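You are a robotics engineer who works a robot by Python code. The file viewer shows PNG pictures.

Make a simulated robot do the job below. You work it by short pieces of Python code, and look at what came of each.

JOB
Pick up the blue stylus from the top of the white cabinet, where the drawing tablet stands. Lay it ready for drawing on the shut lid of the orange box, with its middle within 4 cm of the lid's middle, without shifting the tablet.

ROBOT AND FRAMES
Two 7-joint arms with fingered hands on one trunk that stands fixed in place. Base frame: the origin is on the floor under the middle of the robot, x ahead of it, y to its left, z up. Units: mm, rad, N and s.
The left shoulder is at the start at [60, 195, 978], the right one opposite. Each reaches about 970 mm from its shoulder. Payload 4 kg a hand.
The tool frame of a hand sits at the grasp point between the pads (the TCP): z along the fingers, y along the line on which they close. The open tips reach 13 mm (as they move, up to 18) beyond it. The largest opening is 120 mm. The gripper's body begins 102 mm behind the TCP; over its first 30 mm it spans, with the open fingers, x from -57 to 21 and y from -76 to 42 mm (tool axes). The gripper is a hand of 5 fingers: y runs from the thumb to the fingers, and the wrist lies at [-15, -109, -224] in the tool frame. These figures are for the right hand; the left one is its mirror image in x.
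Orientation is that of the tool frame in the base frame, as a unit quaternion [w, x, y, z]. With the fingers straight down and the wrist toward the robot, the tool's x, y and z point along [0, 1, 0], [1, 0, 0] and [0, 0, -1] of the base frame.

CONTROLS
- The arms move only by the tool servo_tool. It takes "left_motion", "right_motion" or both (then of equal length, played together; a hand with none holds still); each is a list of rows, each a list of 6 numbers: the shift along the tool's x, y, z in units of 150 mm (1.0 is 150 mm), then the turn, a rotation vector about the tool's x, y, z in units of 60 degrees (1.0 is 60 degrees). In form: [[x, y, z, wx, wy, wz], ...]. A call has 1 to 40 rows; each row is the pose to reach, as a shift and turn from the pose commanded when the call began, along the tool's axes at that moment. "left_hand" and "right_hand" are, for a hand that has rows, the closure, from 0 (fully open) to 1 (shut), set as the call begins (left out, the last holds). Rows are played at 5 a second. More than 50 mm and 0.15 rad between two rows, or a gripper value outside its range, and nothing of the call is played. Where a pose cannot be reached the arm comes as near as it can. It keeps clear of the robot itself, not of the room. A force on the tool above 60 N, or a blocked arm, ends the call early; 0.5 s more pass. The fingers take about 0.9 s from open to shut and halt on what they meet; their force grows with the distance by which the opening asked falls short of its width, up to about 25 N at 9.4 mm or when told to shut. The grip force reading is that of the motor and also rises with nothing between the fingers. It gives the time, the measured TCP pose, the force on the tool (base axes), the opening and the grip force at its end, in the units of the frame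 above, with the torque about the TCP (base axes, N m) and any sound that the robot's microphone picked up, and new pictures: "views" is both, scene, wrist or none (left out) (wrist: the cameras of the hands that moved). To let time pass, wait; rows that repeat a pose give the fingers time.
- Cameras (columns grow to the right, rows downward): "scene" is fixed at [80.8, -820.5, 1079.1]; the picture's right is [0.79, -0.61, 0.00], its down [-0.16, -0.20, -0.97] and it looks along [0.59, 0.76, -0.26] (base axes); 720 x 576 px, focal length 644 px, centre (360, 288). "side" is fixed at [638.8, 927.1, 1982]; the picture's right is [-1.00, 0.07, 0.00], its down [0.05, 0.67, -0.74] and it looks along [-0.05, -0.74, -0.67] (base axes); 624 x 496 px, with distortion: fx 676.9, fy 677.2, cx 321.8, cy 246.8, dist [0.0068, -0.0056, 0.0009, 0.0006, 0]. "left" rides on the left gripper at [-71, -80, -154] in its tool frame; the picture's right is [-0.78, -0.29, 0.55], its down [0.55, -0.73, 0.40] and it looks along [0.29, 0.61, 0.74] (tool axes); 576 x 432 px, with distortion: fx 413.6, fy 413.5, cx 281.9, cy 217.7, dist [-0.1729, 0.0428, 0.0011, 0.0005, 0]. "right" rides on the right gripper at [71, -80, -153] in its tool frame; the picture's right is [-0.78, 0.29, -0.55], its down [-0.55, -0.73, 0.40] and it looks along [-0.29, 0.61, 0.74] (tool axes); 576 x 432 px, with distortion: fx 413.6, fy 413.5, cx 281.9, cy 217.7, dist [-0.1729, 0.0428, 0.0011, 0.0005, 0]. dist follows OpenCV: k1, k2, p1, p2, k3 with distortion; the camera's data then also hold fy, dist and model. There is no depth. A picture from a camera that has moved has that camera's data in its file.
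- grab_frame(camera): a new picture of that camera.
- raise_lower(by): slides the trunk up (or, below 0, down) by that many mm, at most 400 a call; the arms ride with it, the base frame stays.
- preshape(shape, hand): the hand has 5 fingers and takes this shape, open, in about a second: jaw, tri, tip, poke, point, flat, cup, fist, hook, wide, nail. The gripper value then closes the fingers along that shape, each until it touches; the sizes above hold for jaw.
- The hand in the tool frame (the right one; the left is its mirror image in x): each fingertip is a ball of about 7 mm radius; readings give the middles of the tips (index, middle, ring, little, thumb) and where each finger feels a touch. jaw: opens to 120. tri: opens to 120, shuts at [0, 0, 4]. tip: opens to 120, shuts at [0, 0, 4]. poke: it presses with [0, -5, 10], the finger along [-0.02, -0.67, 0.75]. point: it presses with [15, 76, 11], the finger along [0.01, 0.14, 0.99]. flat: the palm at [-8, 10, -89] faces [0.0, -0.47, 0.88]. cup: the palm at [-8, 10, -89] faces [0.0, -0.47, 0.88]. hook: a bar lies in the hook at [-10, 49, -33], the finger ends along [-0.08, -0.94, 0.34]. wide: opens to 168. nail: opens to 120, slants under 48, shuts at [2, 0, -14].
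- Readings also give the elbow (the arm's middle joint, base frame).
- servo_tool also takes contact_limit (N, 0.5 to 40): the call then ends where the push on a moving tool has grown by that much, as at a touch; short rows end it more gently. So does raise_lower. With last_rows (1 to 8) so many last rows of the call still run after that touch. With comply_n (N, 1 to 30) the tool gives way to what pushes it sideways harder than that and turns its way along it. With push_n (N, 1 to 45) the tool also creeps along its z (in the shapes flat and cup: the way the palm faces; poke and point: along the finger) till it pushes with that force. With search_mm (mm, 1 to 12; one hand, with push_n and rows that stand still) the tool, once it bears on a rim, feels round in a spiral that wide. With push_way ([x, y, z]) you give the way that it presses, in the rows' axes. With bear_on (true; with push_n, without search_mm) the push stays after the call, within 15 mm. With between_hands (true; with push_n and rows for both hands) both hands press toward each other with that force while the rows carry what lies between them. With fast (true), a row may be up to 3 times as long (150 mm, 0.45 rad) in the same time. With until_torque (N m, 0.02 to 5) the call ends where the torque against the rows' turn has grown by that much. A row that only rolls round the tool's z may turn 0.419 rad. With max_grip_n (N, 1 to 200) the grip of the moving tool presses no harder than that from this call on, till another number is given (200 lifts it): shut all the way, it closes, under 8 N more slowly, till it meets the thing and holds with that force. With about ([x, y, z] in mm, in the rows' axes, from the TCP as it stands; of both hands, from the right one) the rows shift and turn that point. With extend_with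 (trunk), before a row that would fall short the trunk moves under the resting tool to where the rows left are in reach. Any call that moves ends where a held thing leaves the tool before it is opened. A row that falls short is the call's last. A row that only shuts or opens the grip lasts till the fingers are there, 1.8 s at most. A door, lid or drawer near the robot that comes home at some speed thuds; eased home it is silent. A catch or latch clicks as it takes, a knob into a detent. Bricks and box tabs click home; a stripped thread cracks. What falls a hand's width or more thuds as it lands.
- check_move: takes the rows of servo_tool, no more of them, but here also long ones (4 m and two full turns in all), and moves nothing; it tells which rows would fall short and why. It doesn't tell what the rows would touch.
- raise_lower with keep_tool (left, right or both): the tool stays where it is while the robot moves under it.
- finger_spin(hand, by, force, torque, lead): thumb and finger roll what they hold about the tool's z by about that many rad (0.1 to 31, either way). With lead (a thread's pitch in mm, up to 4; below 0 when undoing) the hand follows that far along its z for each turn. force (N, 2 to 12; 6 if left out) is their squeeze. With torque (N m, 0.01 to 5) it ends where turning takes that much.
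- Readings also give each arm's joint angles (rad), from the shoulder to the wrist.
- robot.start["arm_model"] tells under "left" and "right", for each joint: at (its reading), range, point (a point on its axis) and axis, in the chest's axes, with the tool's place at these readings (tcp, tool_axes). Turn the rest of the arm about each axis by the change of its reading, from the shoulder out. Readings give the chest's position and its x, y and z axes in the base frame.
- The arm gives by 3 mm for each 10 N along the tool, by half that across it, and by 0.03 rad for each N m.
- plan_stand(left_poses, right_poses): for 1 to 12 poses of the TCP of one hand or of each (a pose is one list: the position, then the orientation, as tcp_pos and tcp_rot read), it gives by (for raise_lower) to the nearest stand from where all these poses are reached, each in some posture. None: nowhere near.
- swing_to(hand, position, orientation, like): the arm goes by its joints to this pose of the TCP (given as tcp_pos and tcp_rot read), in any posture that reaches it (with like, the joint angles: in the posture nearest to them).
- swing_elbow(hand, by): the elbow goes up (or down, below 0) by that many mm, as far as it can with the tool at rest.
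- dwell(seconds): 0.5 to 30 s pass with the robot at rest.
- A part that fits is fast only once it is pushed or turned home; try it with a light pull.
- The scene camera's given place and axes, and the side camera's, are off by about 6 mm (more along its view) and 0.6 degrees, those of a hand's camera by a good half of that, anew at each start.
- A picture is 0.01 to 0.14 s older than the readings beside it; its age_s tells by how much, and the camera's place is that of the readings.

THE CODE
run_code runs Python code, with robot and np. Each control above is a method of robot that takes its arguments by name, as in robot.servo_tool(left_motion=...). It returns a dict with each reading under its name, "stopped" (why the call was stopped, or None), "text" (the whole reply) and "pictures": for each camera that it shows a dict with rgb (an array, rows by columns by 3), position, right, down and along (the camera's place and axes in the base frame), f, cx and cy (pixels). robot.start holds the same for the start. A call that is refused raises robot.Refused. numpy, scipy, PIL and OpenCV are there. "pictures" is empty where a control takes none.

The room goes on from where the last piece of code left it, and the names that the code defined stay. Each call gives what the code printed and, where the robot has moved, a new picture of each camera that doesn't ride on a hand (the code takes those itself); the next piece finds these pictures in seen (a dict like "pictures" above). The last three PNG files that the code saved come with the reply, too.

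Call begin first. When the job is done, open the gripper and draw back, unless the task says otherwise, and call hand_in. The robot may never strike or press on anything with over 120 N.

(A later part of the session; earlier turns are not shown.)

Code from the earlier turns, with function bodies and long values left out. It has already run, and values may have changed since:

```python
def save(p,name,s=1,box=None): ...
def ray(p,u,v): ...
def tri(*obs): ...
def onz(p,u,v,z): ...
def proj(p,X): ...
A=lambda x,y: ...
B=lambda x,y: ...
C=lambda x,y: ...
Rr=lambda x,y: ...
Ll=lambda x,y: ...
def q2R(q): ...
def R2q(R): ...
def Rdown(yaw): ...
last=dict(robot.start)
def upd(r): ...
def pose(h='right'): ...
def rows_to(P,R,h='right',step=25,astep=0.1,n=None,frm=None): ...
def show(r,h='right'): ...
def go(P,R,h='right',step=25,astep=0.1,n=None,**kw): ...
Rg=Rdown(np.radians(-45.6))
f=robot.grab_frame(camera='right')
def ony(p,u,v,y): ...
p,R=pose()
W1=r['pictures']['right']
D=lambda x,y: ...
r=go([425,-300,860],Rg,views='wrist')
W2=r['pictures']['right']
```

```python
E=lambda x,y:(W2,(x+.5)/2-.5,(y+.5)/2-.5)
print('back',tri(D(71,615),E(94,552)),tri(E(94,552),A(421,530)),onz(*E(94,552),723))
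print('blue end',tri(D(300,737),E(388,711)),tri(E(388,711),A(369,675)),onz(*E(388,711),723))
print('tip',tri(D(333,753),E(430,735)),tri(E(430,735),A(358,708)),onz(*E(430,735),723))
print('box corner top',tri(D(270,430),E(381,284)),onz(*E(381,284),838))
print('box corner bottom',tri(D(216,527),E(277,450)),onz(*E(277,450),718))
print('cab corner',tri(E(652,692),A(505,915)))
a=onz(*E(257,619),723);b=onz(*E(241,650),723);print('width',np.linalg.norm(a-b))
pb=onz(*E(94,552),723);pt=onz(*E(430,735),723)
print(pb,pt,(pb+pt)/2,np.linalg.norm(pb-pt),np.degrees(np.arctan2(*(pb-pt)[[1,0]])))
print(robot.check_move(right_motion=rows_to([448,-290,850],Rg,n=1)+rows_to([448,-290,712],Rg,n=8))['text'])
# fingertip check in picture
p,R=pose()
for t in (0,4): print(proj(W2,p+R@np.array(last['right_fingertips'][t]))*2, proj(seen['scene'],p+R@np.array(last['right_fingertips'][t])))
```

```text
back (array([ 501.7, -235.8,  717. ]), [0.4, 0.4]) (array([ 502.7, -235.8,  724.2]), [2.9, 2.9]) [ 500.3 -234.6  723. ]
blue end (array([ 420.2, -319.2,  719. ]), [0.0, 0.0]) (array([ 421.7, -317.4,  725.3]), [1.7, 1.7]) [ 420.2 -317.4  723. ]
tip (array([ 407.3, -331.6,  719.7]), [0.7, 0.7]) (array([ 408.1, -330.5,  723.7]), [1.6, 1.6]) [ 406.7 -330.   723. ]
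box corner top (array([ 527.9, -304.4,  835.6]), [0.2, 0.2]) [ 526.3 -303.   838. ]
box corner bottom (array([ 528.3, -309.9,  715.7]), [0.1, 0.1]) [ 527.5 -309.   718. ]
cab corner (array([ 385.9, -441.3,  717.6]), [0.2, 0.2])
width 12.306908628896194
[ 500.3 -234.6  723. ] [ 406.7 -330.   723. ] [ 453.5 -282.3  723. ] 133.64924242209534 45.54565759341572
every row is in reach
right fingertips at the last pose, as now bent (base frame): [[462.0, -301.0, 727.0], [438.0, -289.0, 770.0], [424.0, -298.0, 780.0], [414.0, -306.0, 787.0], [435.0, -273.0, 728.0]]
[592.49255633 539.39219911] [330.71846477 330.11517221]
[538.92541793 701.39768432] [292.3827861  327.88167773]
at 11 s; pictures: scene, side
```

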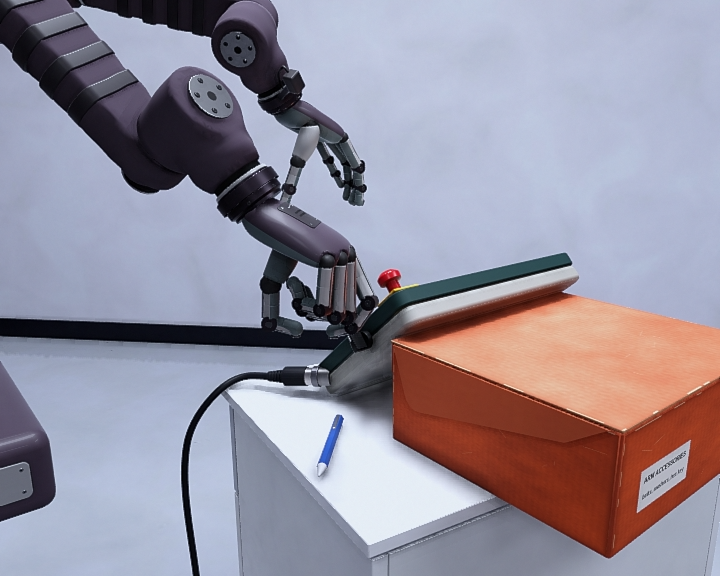

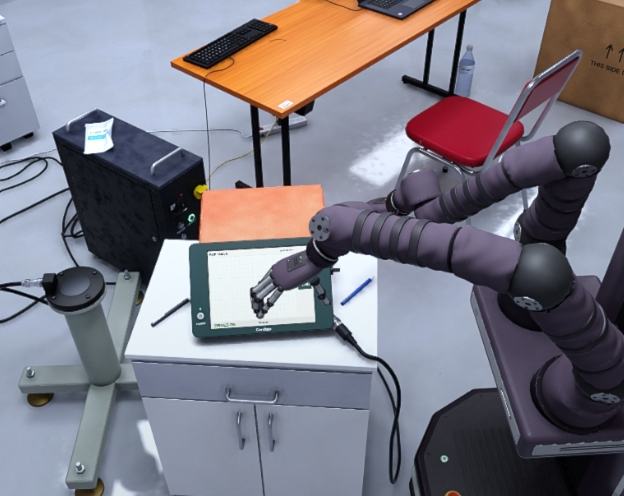

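```python
pl,Rl=pose('left')
rows=rows_to([520,400,1020],Rl,'left')
print(robot.check_move(left_motion=rows)['text'])
r=upd(robot.servo_tool(left_motion=rows)); show(r,'left')
Rg=Rdown(np.radians(-44.5))
r=go([450,-287,850],Rg,step=10,views='wrist'); show(r)
W3=r['pictures']['right']; save(W3,'c.png',2)
```

```text
every row is in reach
left fingertips at the last pose, as now bent (base frame): [[587.0, 395.0, 1016.0], [587.0, 412.0, 1016.0], [588.0, 429.0, 1021.0], [589.0, 444.0, 1039.0], [453.0, 401.0, 1019.0]]
stopped None
  clock 16.7
  left_tcp_pos [519.5, 402.0, 1020.3]
  left_tcp_rot [-0.001, 0.707, 0.708, -0.001]
  left_wrist_force [0.1, 0.3, -0.1]
  left_moment [-0.03, -0.02, 0.0]
  left_gripper_width 119.9
  left_grasp_force 0.0
  left_shape jaw
  left_fingertips [[-6.3, 67.2, 4.9], [11.5, 66.7, 4.4], [27.5, 68.9, -0.5], [41.9, 69.0, -18.3], [0.1, -67.0, 1.9]]
  left_joint angles [1.703, 0.654, 1.869, 1.665, 2.086, -1.082, -3.009]
  left_elbow [70.5, 486.3, 1174.2]
  left joints allow a turn about the tool's z of [0.0, -1.92]
stopped None
  clock 18.4
  right_tcp_pos [449.3, -287.6, 851.0]
  right_tcp_rot [-0.002, 0.924, 0.383, -0.002]
  right_wrist_force [-0.1, 0.0, -0.2]
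  right_moment [0.03, 0.01, 0.01]
  right_gripper_width 24.0
  right_grasp_force 0.0
  right_shape nail
  right_fingertips [[0.8, 19.2, -13.0], [-8.4, -7.7, -56.4], [-24.1, -9.8, -65.9], [-36.8, -10.8, -72.7], [1.0, -20.6, -13.8]]
  right_joint angles [1.698, -0.789, 1.641, 2.508, -0.337, 0.108, 1.189]
  right_elbow [132.0, -48.8, 1294.5]
  right joints allow a turn about the tool's z of [2.094, -0.873]
at 18 s; pictures: scene, side, c.png
```

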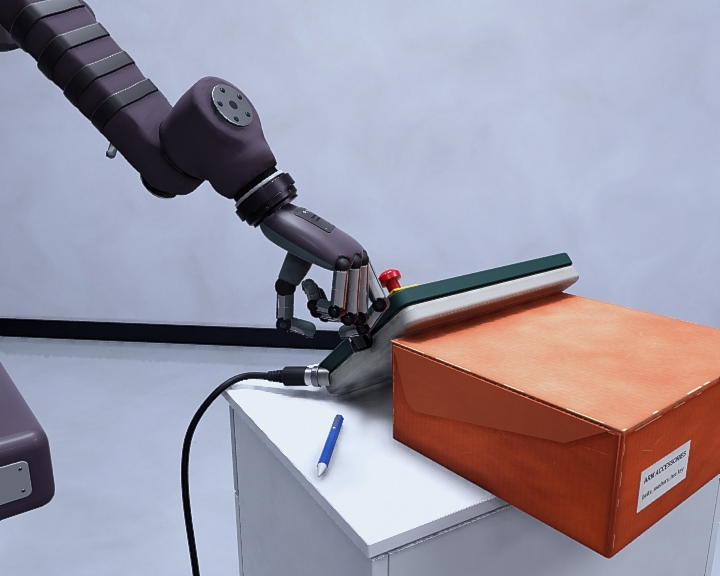

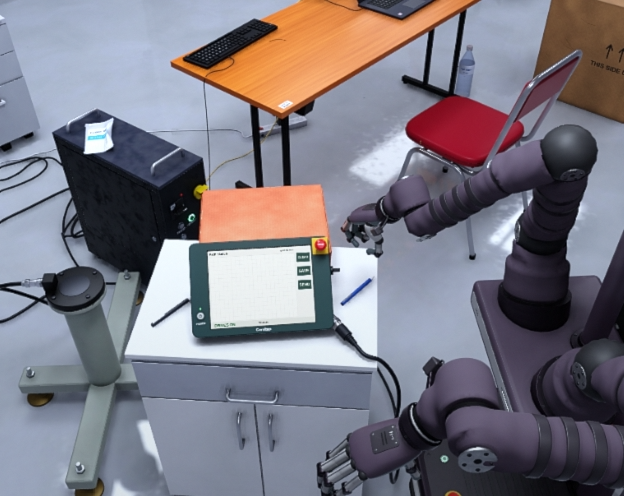

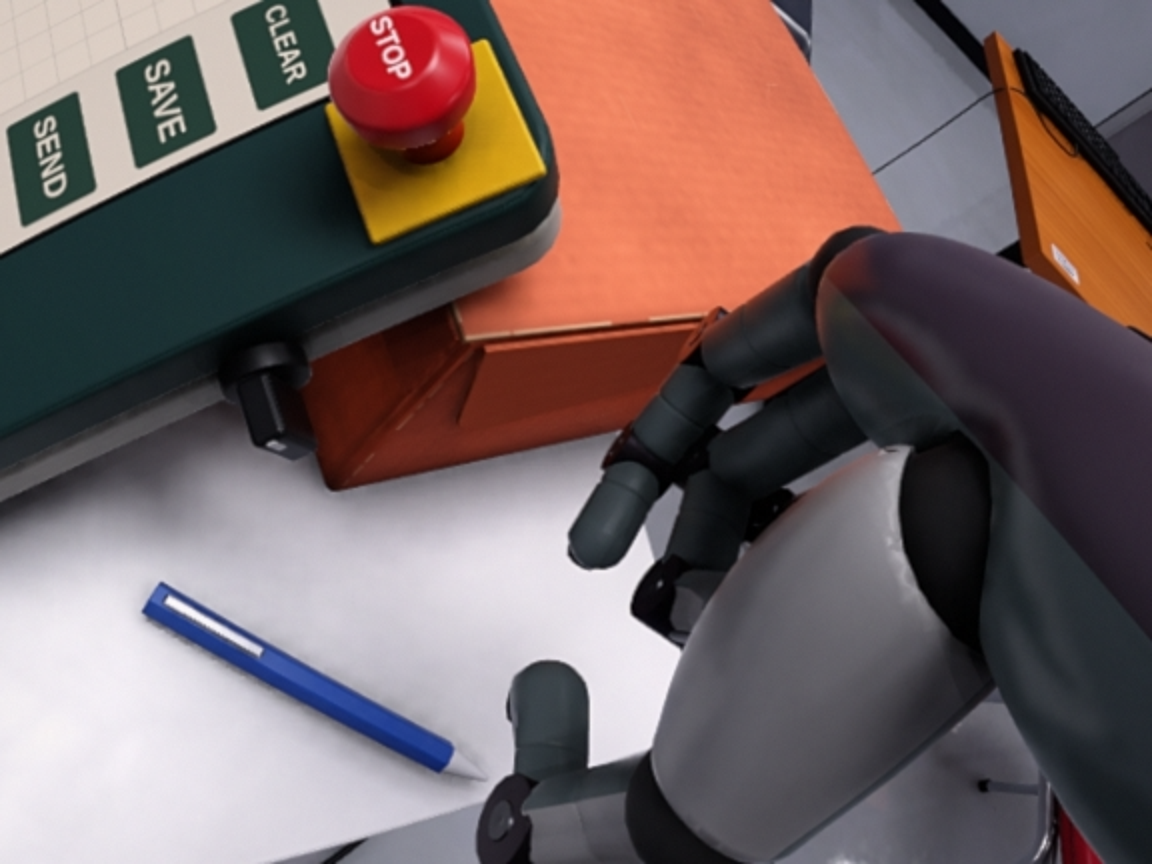

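```python
save(seen['scene'],'a.png',6,(260,220,420,370))
save(seen['side'],'b.png',8,(310,180,430,320))
F=lambda x,y:(W3,(x+.5)/2-.5,(y+.5)/2-.5)
print(tri((seen['scene'],386,300),(seen['side'],342,229),F(705,330)))
print('back',tri(F(153,599),E(94,552),D(71,615)),onz(*F(153,599),722))
print('tip',tri(F(487,779),E(430,735),D(333,753)),onz(*F(487,779),722))
```

```text
(array([ 499.6, -328.5,  894.5]), [0.8, 2.1, 1.7])
back (array([ 499.4, -234.9,  727.7]), [0.8, 1.0, 0.2]) [ 500.9 -236.7  722. ]
tip (array([ 407.7, -328.8,  727.5]), [0.8, 1.2, 0.6]) [ 407.2 -332.5  722. ]
at 18 s; pictures: a.png, b.png
```

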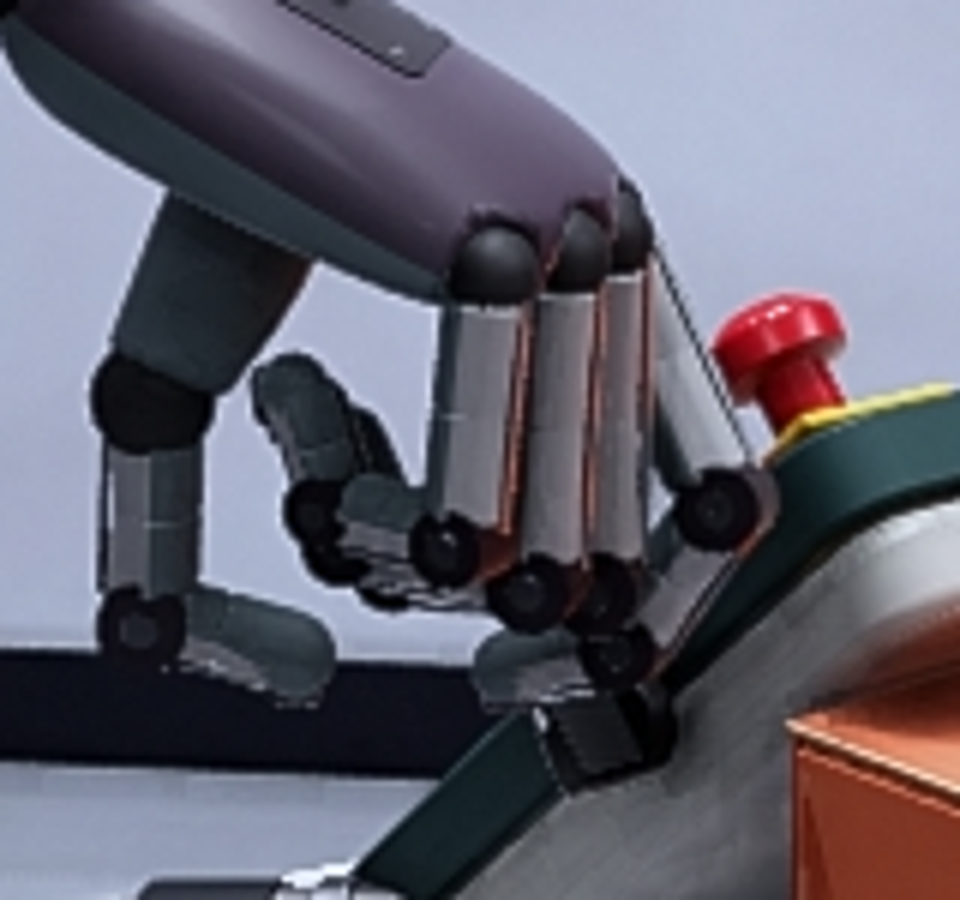

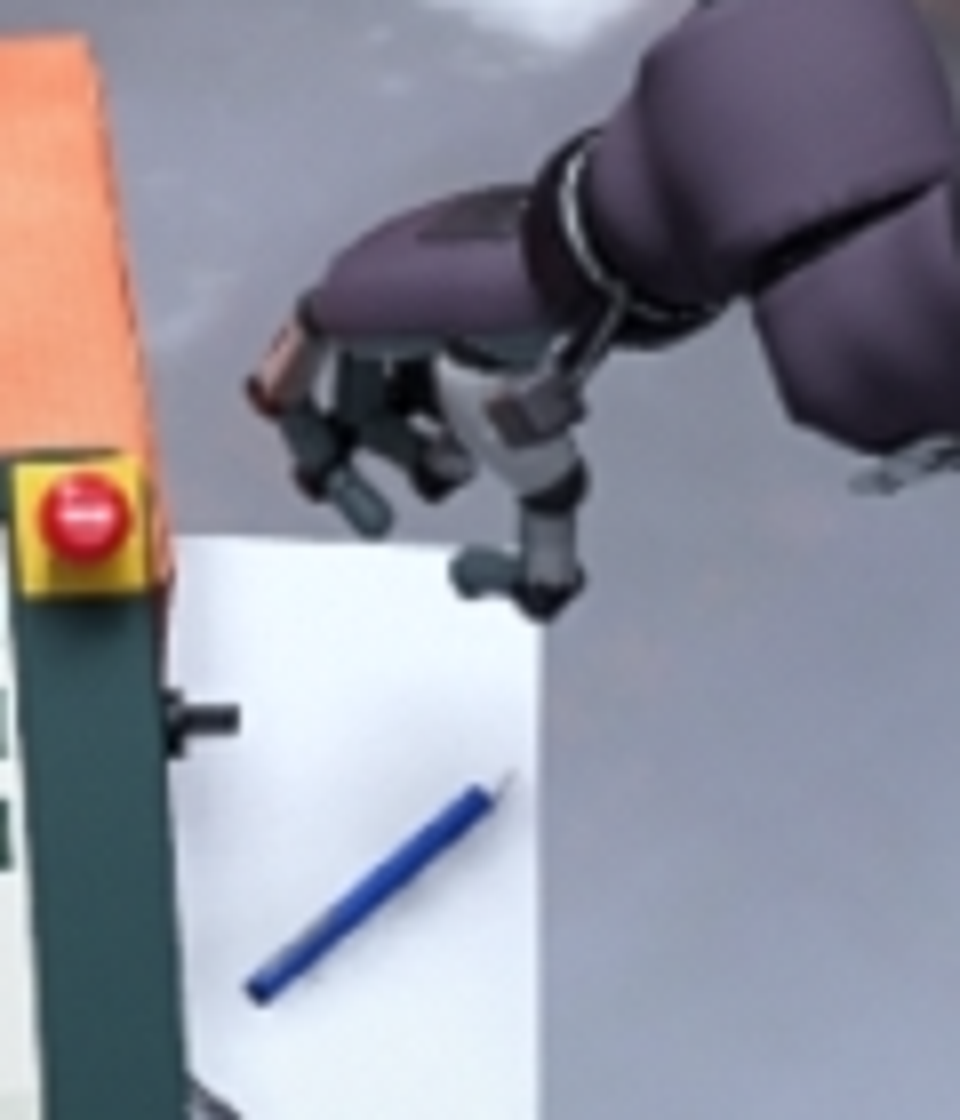

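```python
r=go([453,-285,790],Rg,step=10,contact_limit=5); show(r)
if not r['stopped']:
    r=go([453,-285,738],Rg,step=10,contact_limit=5,views='wrist'); show(r)
    W4=r['pictures']['right']; save(W4,'c.png',2)
```

```text
stopped None
  clock 21.3
  right_tcp_pos [453.6, -284.1, 789.9]
  right_tcp_rot [0.0, 0.921, 0.39, -0.001]
  right_wrist_force [0.5, -0.2, -0.2]
  right_moment [-0.01, 0.08, 0.0]
  right_gripper_width 24.0
  right_grasp_force 0.1
  right_shape nail
  right_fingertips [[0.8, 19.2, -13.0], [-8.4, -7.7, -56.4], [-24.1, -9.8, -65.9], [-36.8, -10.8, -72.7], [1.0, -20.6, -13.8]]
  right_joint angles [1.899, -0.941, 1.843, 2.527, -0.26, -0.098, 1.232]
  right_elbow [188.3, -15.5, 1253.7]
  right joints allow a turn about the tool's z of [1.92, -0.873]
stopped None
  clock 23.9
  right_tcp_pos [452.1, -285.5, 736.6]
  right_tcp_rot [0.002, 0.923, 0.385, 0.003]
  right_wrist_force [0.8, -0.8, 0.5]
  right_moment [0.01, 0.01, -0.02]
  right_gripper_width 24.0
  right_grasp_force 0.1
  right_shape nail
  right_fingertips [[0.8, 19.2, -13.0], [-8.4, -7.7, -56.4], [-24.1, -9.8, -65.9], [-36.8, -10.8, -72.7], [1.0, -20.6, -13.8]]
  right_joint angles [2.033, -1.094, 1.986, 2.522, -0.159, -0.264, 1.265]
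  right_elbow [233.8, 8.2, 1211.3]
  right joints allow a turn about the tool's z of [1.745, -0.524]
at 24 s; pictures: scene, side, c.png
```

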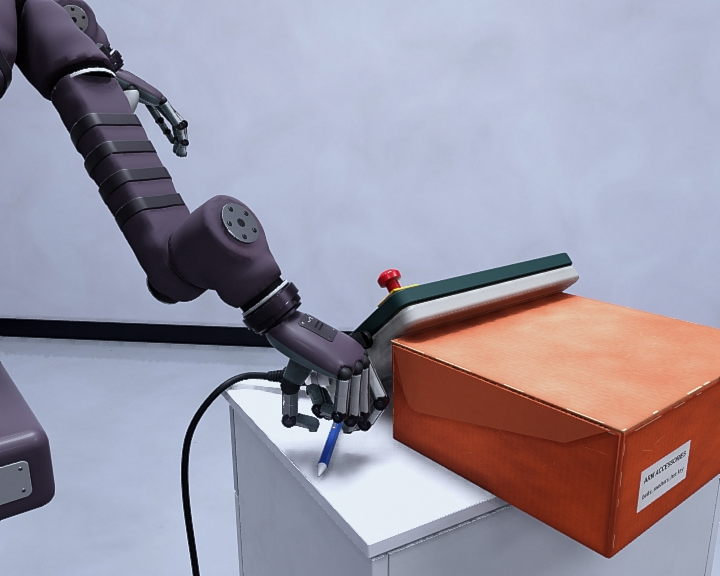

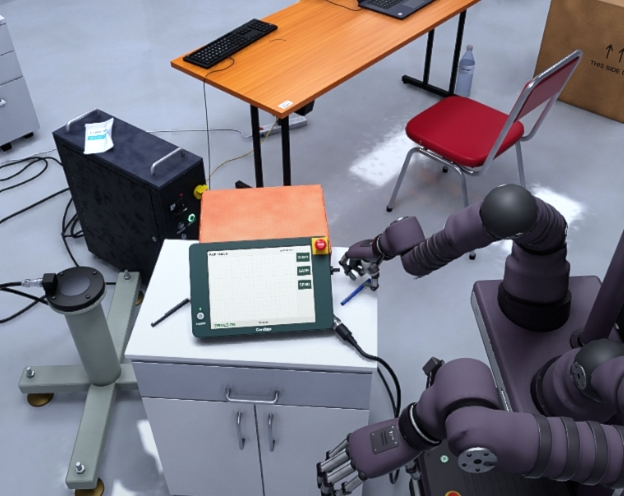

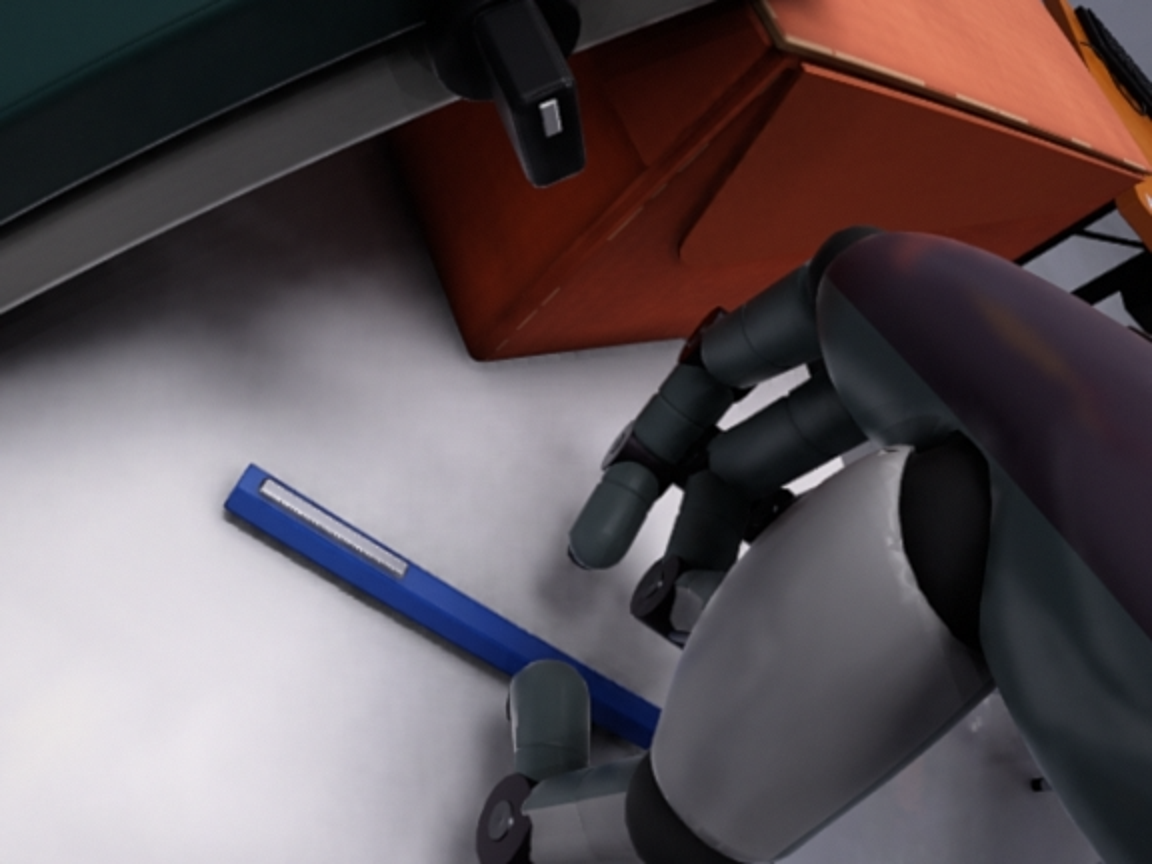

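```python
G=lambda x,y:(W4,(x+.5)/2-.5,(y+.5)/2-.5)
p,R=pose()
print('back',tri(G(238,488),F(153,599),E(94,552),D(71,615)),tri(G(238,488),A(421,530)))
print('clip end',tri(G(404,569),F(260,651),E(200,602),D(152,653)))
print('box bottom',tri(G(478,360),F(334,490),E(277,450),D(216,527)))
for z in (720,722,724):
  for a,b in [((252,463),(223,508)),((540,637),(507,675)),((661,709),(645,748))]:
    X=onz(*G(*a),z);Y=onz(*G(*b),z);print(z,(R.T@((X+Y)/2-p)).round(1),((X+Y)/2).round(1),(R.T@(X-Y)).round(1))
save(seen['scene'],'a.png',6,(260,350,420,490))
```

```text
back (array([ 501.8, -236.4,  716.2]), [0.5, 1.4, 0.9, 0.2]) (array([ 502.4, -235.4,  723.4]), [3.5, 3.5])
clip end (array([ 474.8, -264.4,  725.3]), [1.2, 1.0, 0.8, 0.5])
box bottom (array([ 527.7, -310.3,  716.7]), [0.8, 1.6, 0.9, 0.7])
720 [70.2 -1.  16.9] [ 500.9 -234.9  720. ] [ 0.1 12.6  0.1]
720 [-6.7 -0.7 16.6] [ 447.  -289.8  720. ] [-4.8 12.9  0.1]
720 [-47.8  -0.5  16.4] [ 418.2 -319.1  720. ] [-1.9 11.7  0.1]
722 [70.2 -2.  14.9] [ 500.2 -234.2  722. ] [ 0.  12.4  0.1]
722 [-5.8 -1.7 14.6] [ 447.  -288.5  722. ] [-4.7 12.7  0.1]
722 [-46.4  -1.4  14.4] [ 418.6 -317.4  722. ] [-1.9 11.6  0.1]
724 [70.2 -2.8 12.9] [ 499.6 -233.6  724. ] [ 0.1 12.2  0.1]
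724 [-4.9 -2.5 12.6] [ 447.  -287.2  724. ] [-4.7 12.6  0.1]
724 [-44.9  -2.3  12.4] [ 418.9 -315.8  724. ] [-1.9 11.4  0.1]
at 24 s; pictures: a.png
```

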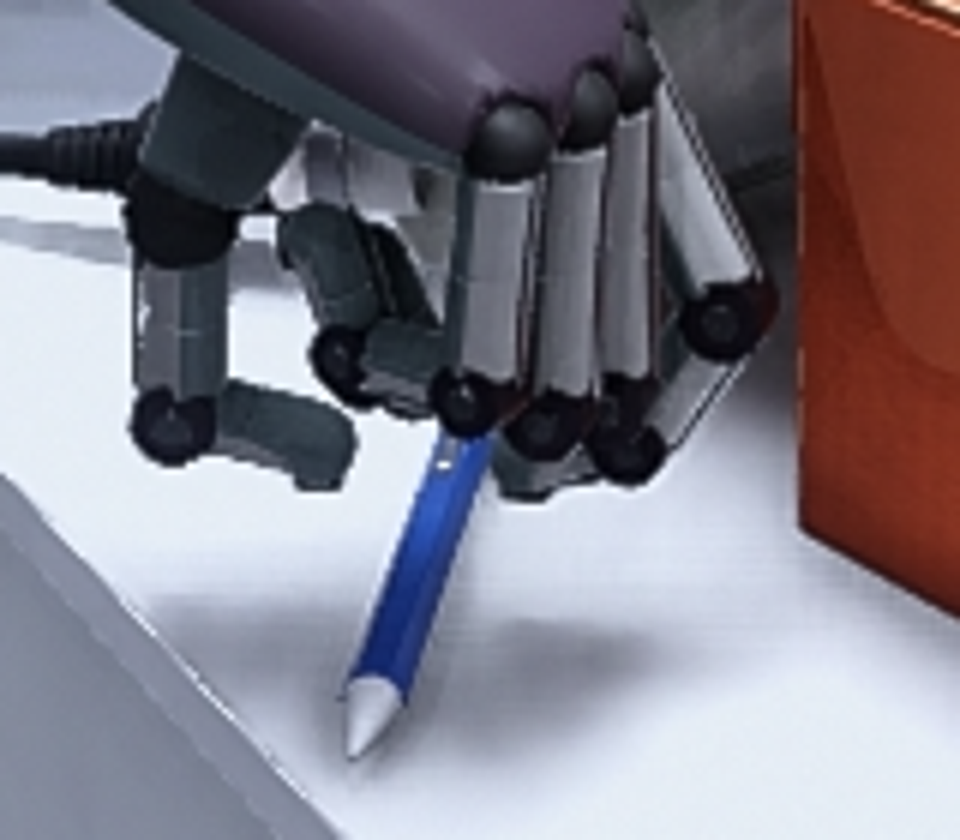

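```python
rows=[[2/150,0,z/150,0,0,0] for z in (5,10,15,19)]
r=upd(robot.servo_tool(right_motion=rows,contact_limit=3)); show(r)
if not r['stopped']:
    r=upd(robot.servo_tool(right_motion=[[0]*6]*6,push_n=3,views='wrist')); print(r['text'])
    W5=r['pictures']['right']; save(W5,'c.png',2)
    save(robot.grab_frame(camera='scene')['pictures']['scene'],'a.png',6,(260,350,420,490))
```

```text
stopped None
  clock 25.1
  right_tcp_pos [453.8, -283.5, 718.9]
  right_tcp_rot [0.002, 0.923, 0.385, 0.003]
  right_wrist_force [0.5, 0.5, 0.5]
  right_moment [-0.01, 0.02, 0.0]
  right_gripper_width 24.0
  right_grasp_force 0.1
  right_shape nail
  right_fingertips [[0.8, 19.2, -13.0], [-8.4, -7.7, -56.4], [-24.1, -9.8, -65.9], [-36.8, -10.8, -72.7], [1.0, -20.6, -13.8]]
  right_joint angles [2.075, -1.15, 2.037, 2.506, -0.124, -0.304, 1.274]
  right_elbow [248.8, 14.2, 1190.6]
  right joints allow a turn about the tool's z of [1.745, -0.349]
clock: 26.6
left_tcp_pos: [519.5, 401.6, 1020.4]
left_tcp_rot: [-0.001, 0.707, 0.708, -0.001]
left_wrist_force: [-1.1, -0.2, 0.3]
left_mean force: [-0.28, -0.22, -0.02]
left_moment: [-0.01, -0.02, -0.01]
left_gripper_width: 119.9
left_grasp_force: 0.1
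left_shape: jaw
left_fingertips: [[-6.3, 67.2, 4.9], [11.5, 66.7, 4.4], [27.5, 68.9, -0.5], [41.9, 69.0, -18.3], [0.1, -67.0, 1.9]]
left_joint angles: [1.705, 0.654, 1.871, 1.665, 2.087, -1.082, -3.009]
left_elbow: [66.0, 489.8, 1173.2]
right_tcp_pos: [454.0, -284.7, 714.7]
right_tcp_rot: [0.002, 0.923, 0.385, 0.003]
right_wrist_force: [0.8, 0.4, 0.7]
right_mean force: [0.02, 0.08, -0.1]
right_moment: [0.0, 0.01, 0.0]
right_gripper_width: 24.0
right_grasp_force: 0.0
right_shape: nail
right_fingertips: [[0.8, 19.2, -13.0], [-8.4, -7.7, -56.4], [-24.1, -9.8, -65.9], [-36.8, -10.8, -72.7], [1.0, -20.6, -13.8]]
right_touch: [[4.9, 14.3, -5.7], -, -, -, -]
right_joint angles: [2.087, -1.164, 2.049, 2.501, -0.113, -0.316, 1.278]
right_elbow: [253.3, 17.0, 1188.5]
right joints allow a turn about the tool's z of: [1.745, -0.349]
trunk travel left (down, up): [-400.0, 190.0]
chest position: [1.3, 2.3, 978.0]
chest axes: [[1.0, 0.0, -0.0014], [0.0, 1.0, -0.0014], [0.0014, 0.0014, 1.0]]
at 27 s; pictures: scene, side, c.png, a.png
```

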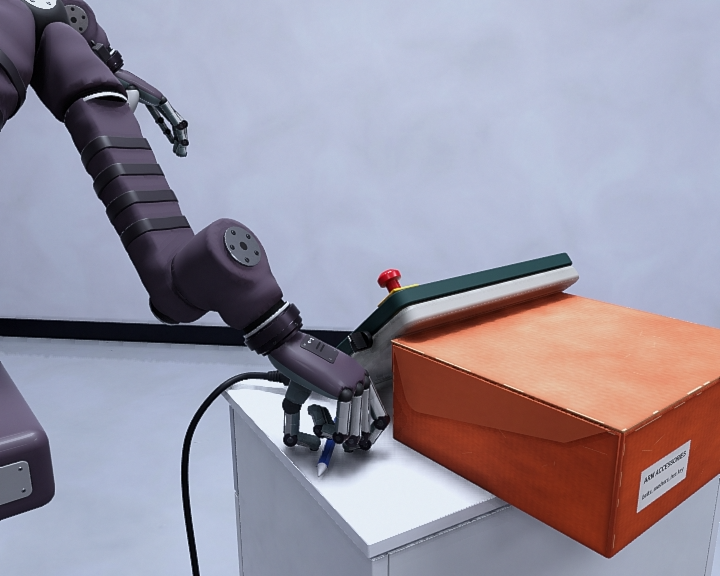

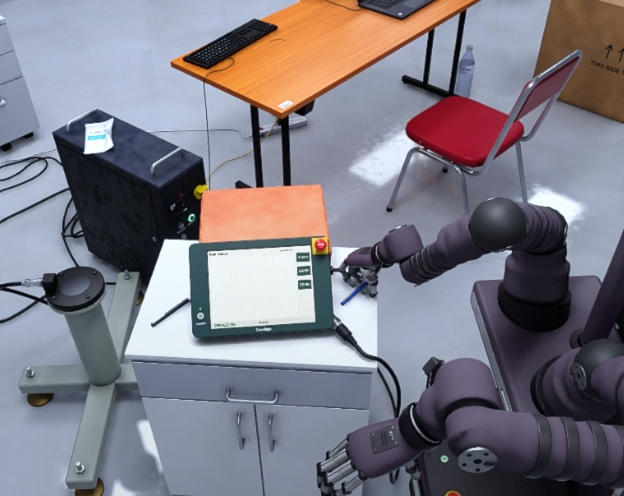

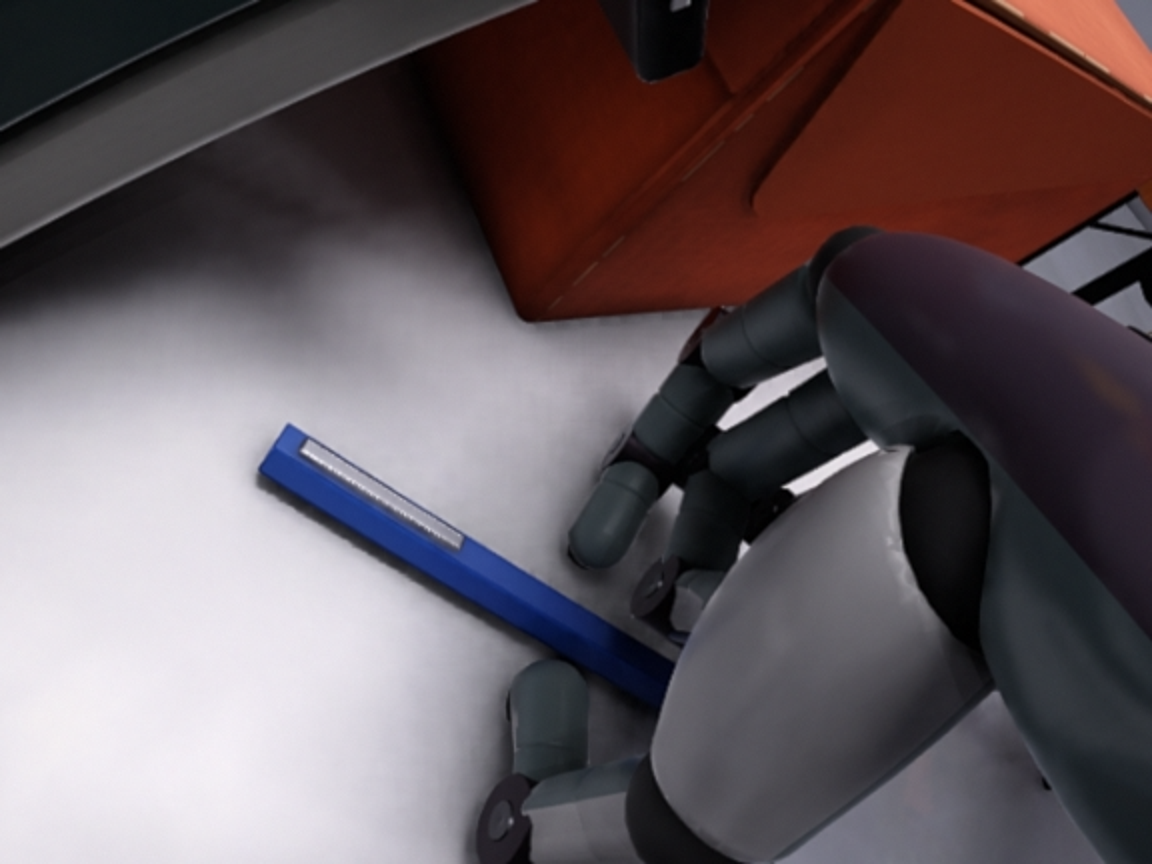

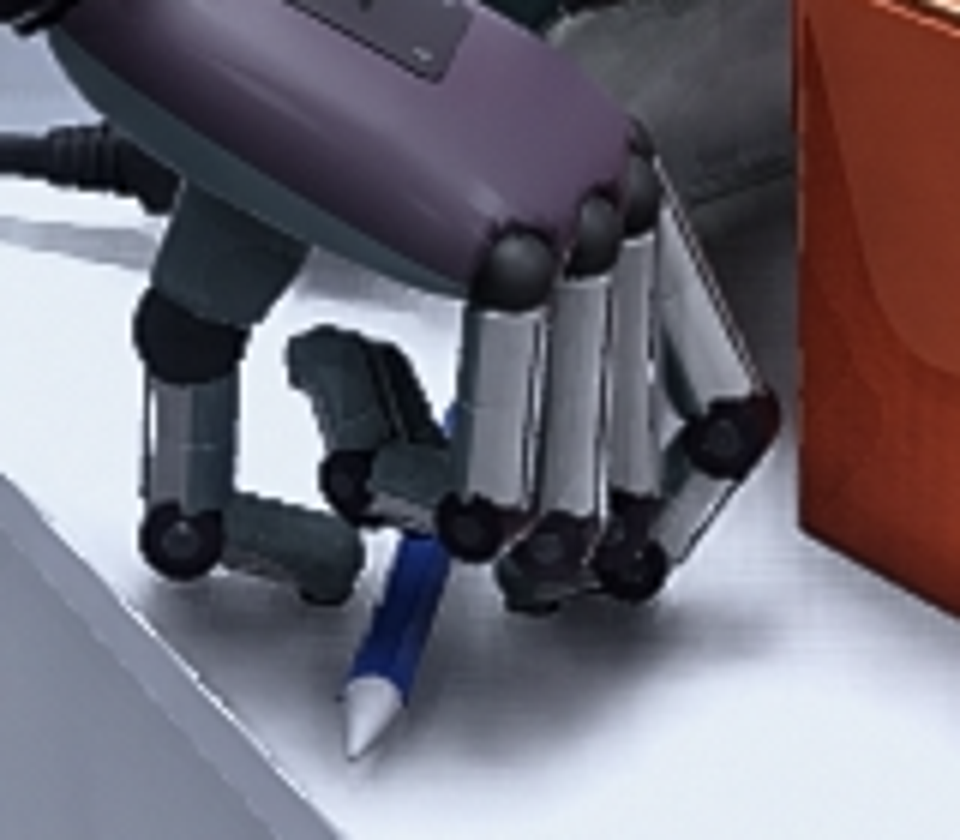

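```python
r=upd(robot.servo_tool(right_motion=[[0]*6]*6,push_n=3)); show(r)
r=upd(robot.servo_tool(right_motion=[[0]*6]*10,push_n=3,right_hand=1.0,max_grip_n=5,views='wrist')); show(r)
W6=r['pictures']['right']; save(W6,'c.png',2)
save(robot.grab_frame(camera='scene')['pictures']['scene'],'a.png',6,(260,350,420,490))
```

```text
stopped None
  clock 27.9
  right_tcp_pos [454.2, -285.0, 714.4]
  right_tcp_rot [0.002, 0.923, 0.384, 0.004]
  right_wrist_force [-0.3, 0.6, 3.4]
  right_mean force [-0.55, -0.21, 2.93]
  right_moment [-0.01, -0.02, 0.01]
  right_gripper_width 23.9
  right_grasp_force 0.0
  right_shape nail
  right_fingertips [[0.8, 19.2, -13.0], [-8.4, -7.7, -56.4], [-24.1, -9.8, -65.9], [-36.8, -10.8, -72.7], [1.0, -20.6, -13.8]]
  right_touch [[4.5, 14.7, -6.1], None, None, None, [-1.3, -18.0, -5.4]]
  right_joint angles [2.089, -1.166, 2.049, 2.499, -0.113, -0.318, 1.278]
  right_elbow [255.3, 16.8, 1190.2]
  right joints allow a turn about the tool's z of [1.745, -0.349]
stopped None
  clock 30.1
  right_tcp_pos [454.1, -284.9, 714.3]
  right_tcp_rot [0.002, 0.923, 0.384, 0.003]
  right_wrist_force [-0.9, -0.3, 3.7]
  right_mean force [-0.12, -0.29, 2.85]
  right_moment [-0.02, -0.06, 0.0]
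  right_gripper_width 7.2
  right_grasp_force 4.8
  right_shape nail
  right_fingertips [[2.1, 10.3, -13.1], [-8.2, -7.0, -68.6], [-24.1, -7.0, -76.2], [-38.7, -7.7, -82.7], [2.7, -13.0, -15.3]]
  right_touch [[3.3, 7.4, -11.8], None, None, None, [1.8, -7.2, -12.1]]
  right_joint angles [2.089, -1.166, 2.049, 2.499, -0.113, -0.318, 1.278]
  right_elbow [255.3, 16.8, 1190.2]
  right joints allow a turn about the tool's z of [1.745, -0.349]
at 30 s; pictures: scene, side, c.png, a.png
```

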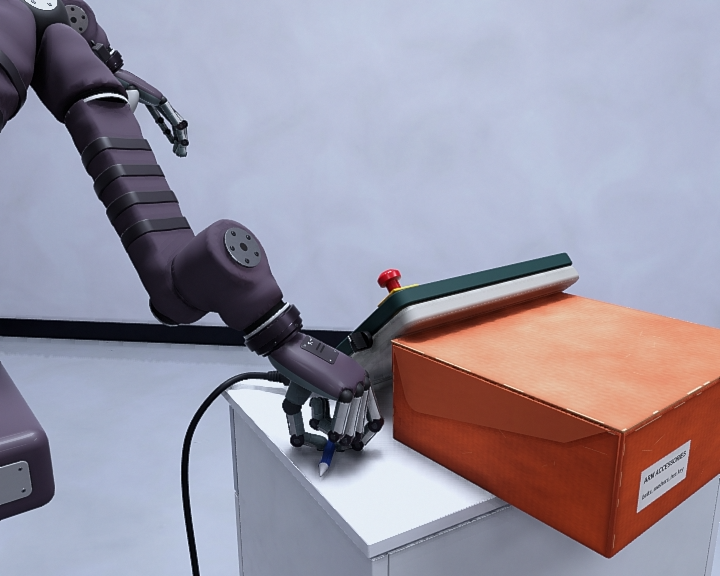

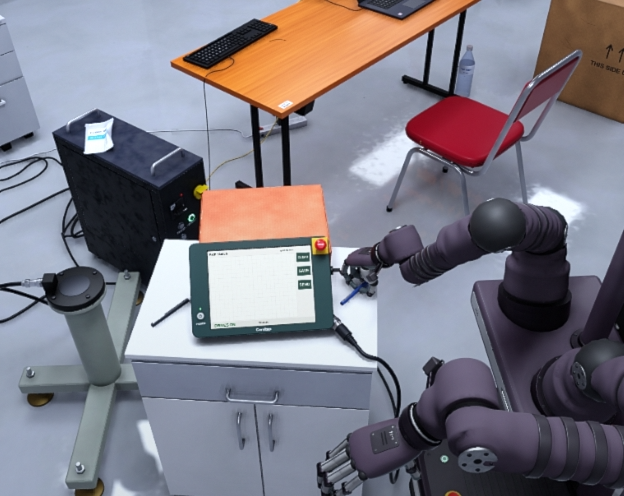

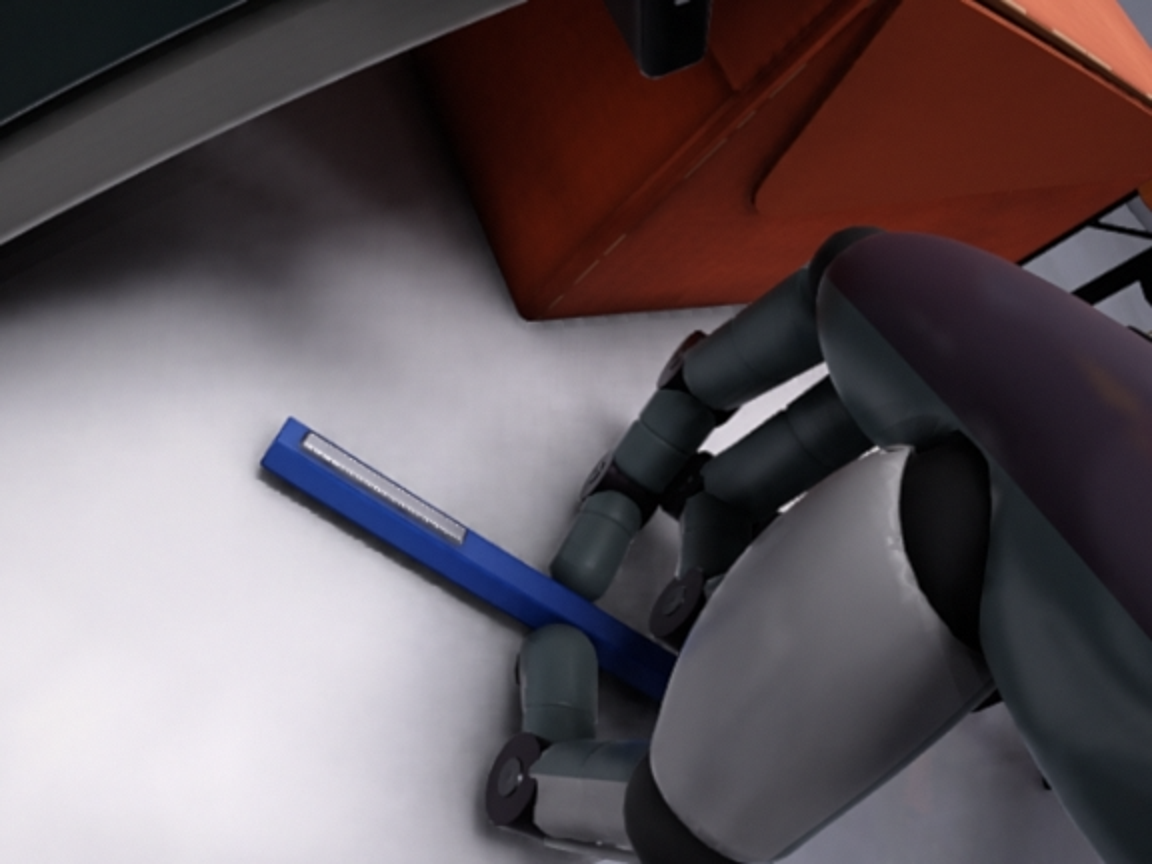

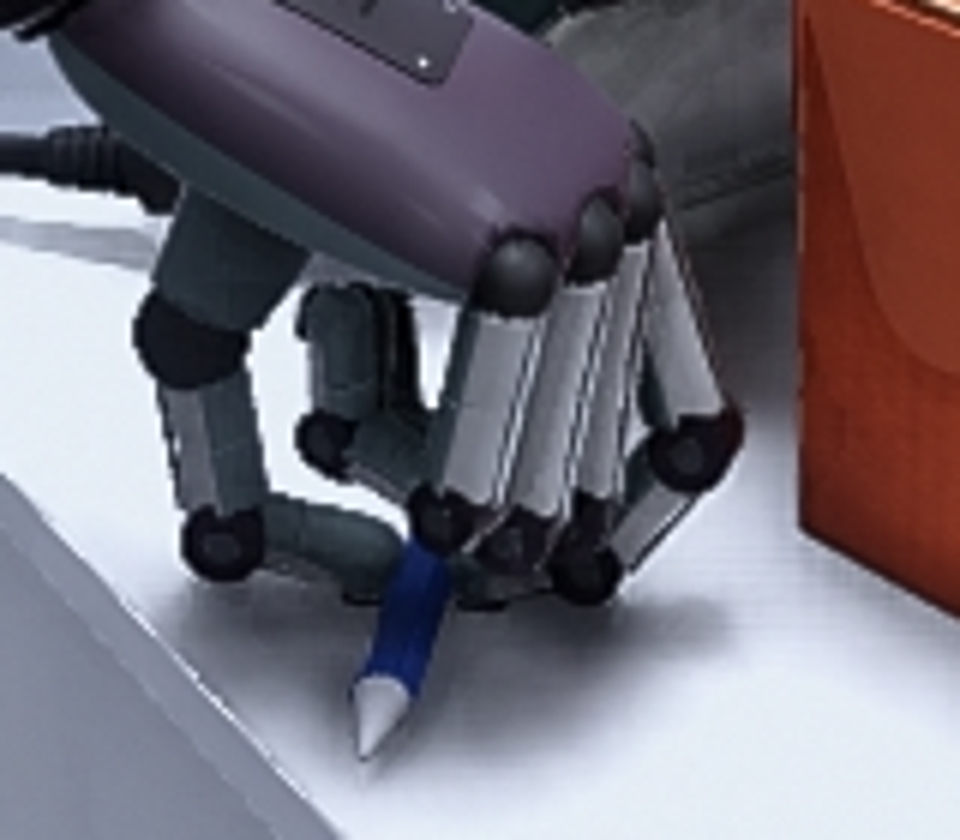

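```python
r=upd(robot.servo_tool(right_motion=[[0,0,-z/150,0,0,0] for z in (4,10,17,24,24,24,24)],views='wrist')); show(r)
W7=r['pictures']['right']; save(W7,'c.png',2)
save(robot.grab_frame(camera='scene')['pictures']['scene'],'a.png',6,(260,350,420,490))
```

```text
stopped None
  clock 31.6
  right_tcp_pos [454.8, -283.4, 736.7]
  right_tcp_rot [0.002, 0.923, 0.385, 0.003]
  right_wrist_force [-0.1, 0.7, 0.2]
  right_mean force [-0.24, -0.04, -0.25]
  right_moment [-0.02, -0.01, 0.01]
  right_gripper_width 4.4
  right_grasp_force 5.1
  right_shape nail
  right_fingertips [[2.4, 8.2, -13.5], [-7.4, -4.4, -68.7], [-24.1, -7.0, -76.2], [-38.7, -7.7, -82.7], [2.1, -12.0, -13.8]]
  right_touch [[1.0, 3.4, -9.5], None, None, None, [1.5, -7.7, -10.2]]
  right_joint angles [2.037, -1.096, 1.995, 2.515, -0.143, -0.258, 1.255]
  right_elbow [235.3, 9.6, 1209.4]
  right joints allow a turn about the tool's z of [1.745, -0.524]
at 32 s; pictures: scene, side, c.png, a.png
```

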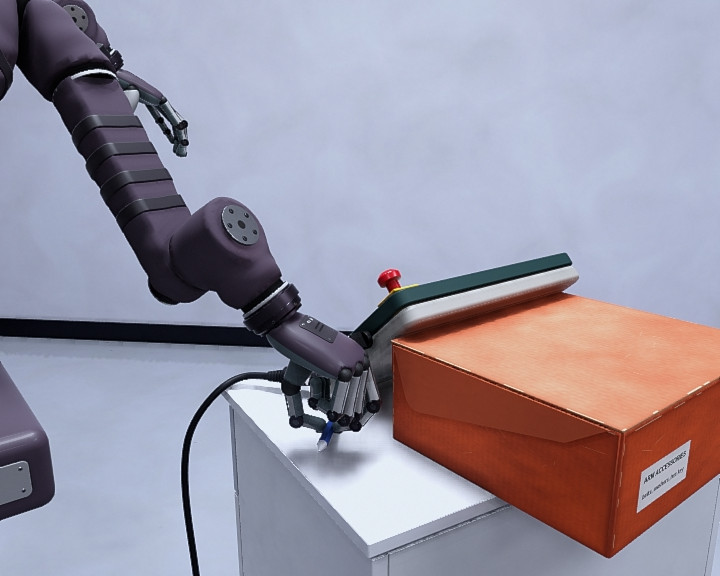

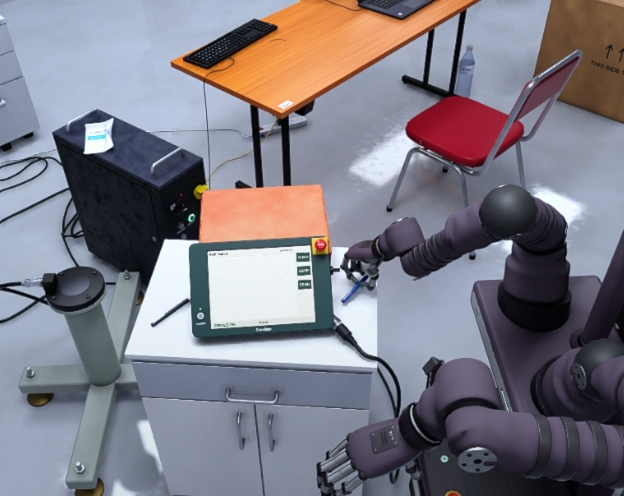

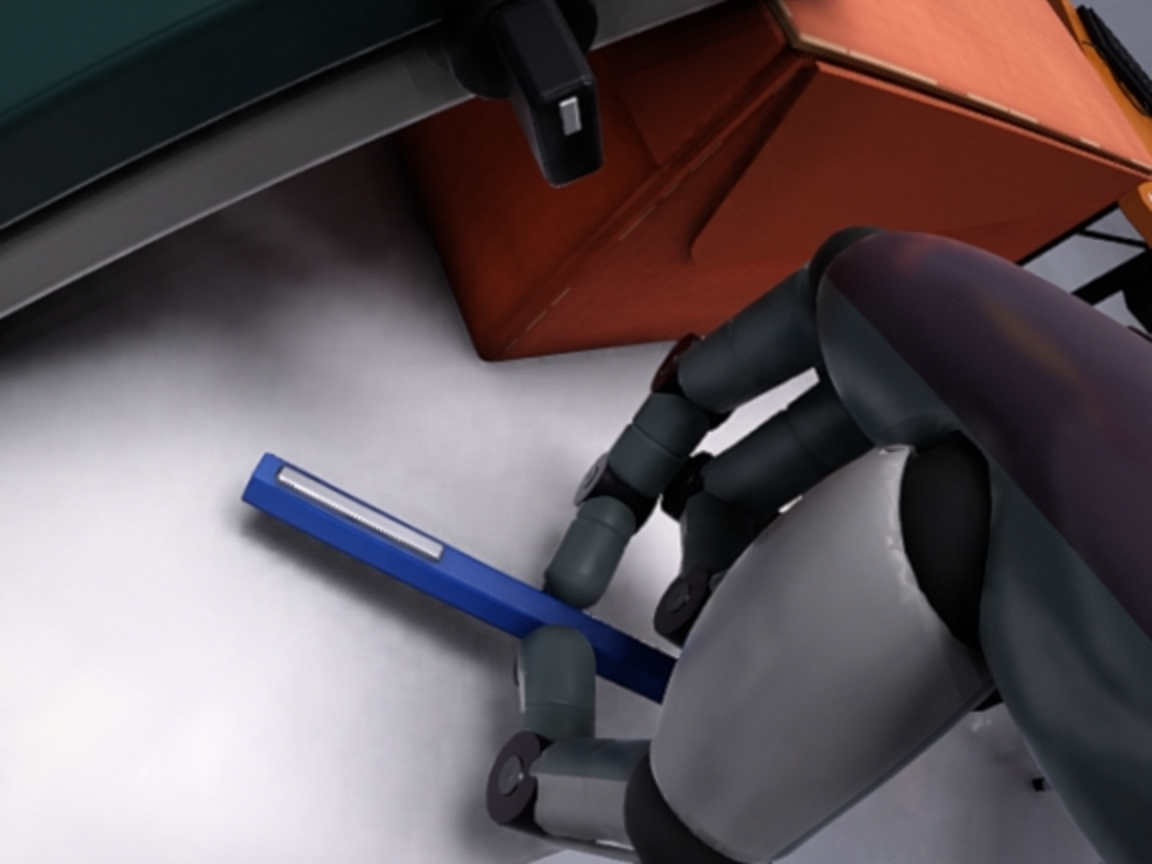

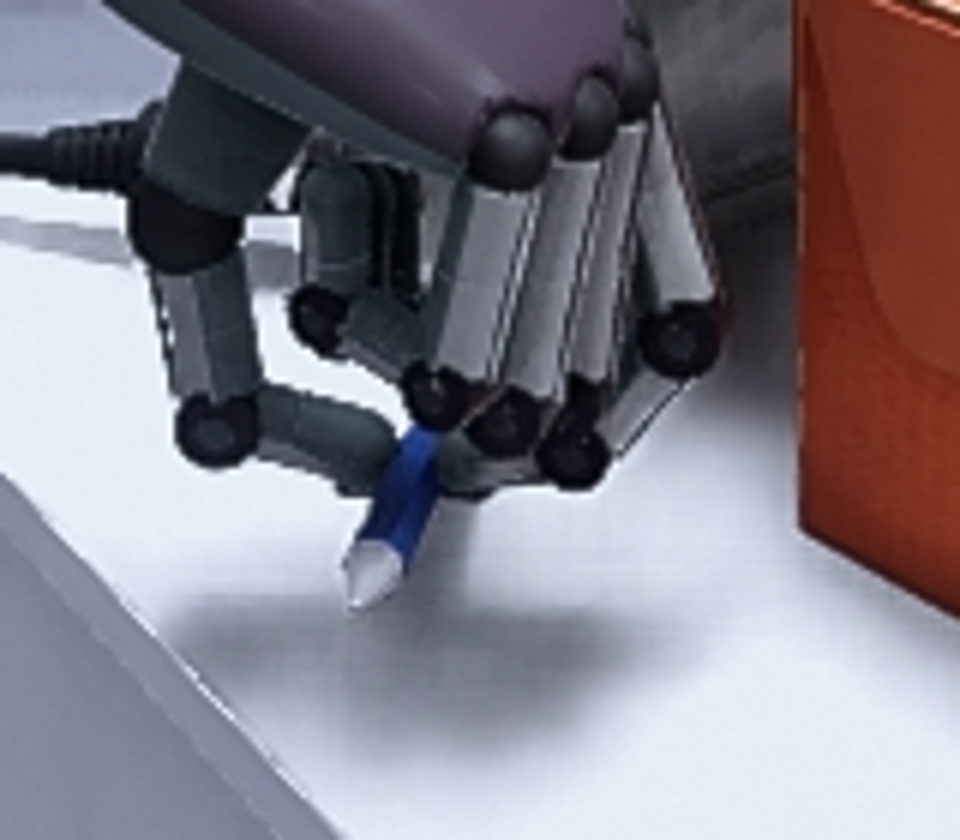

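```python
r=upd(robot.dwell(seconds=4)); show(r)
W8=robot.grab_frame(camera='right')['pictures']['right']; save(W8,'c.png',2)
Sc=robot.grab_frame(camera='scene')['pictures']['scene'];save(Sc,'a.png',6,(260,350,420,490))
Sd=robot.grab_frame(camera='side')['pictures']['side'];save(Sd,'b.png',10,(320,240,400,320))
```

```text
stopped None
  clock 35.6
  right_tcp_pos [454.8, -283.4, 736.5]
  right_tcp_rot [0.002, 0.923, 0.385, 0.003]
  right_wrist_force [0.3, -0.3, 0.1]
  right_mean force [0.04, 0.06, -0.33]
  right_moment [-0.02, 0.02, -0.02]
  right_gripper_width 4.6
  right_grasp_force 4.5
  right_shape nail
  right_fingertips [[2.3, 7.8, -12.8], [-7.4, -4.4, -68.7], [-24.1, -7.0, -76.2], [-38.7, -7.7, -82.7], [2.1, -12.0, -13.8]]
  right_touch [[0.4, 3.3, -9.5], None, None, None, [0.0, -6.6, -8.8]]
  right_joint angles [2.037, -1.098, 1.995, 2.515, -0.143, -0.258, 1.257]
  right_elbow [233.3, 10.5, 1208.8]
at 36 s; pictures: scene, side, c.png, a.png, b.png
```

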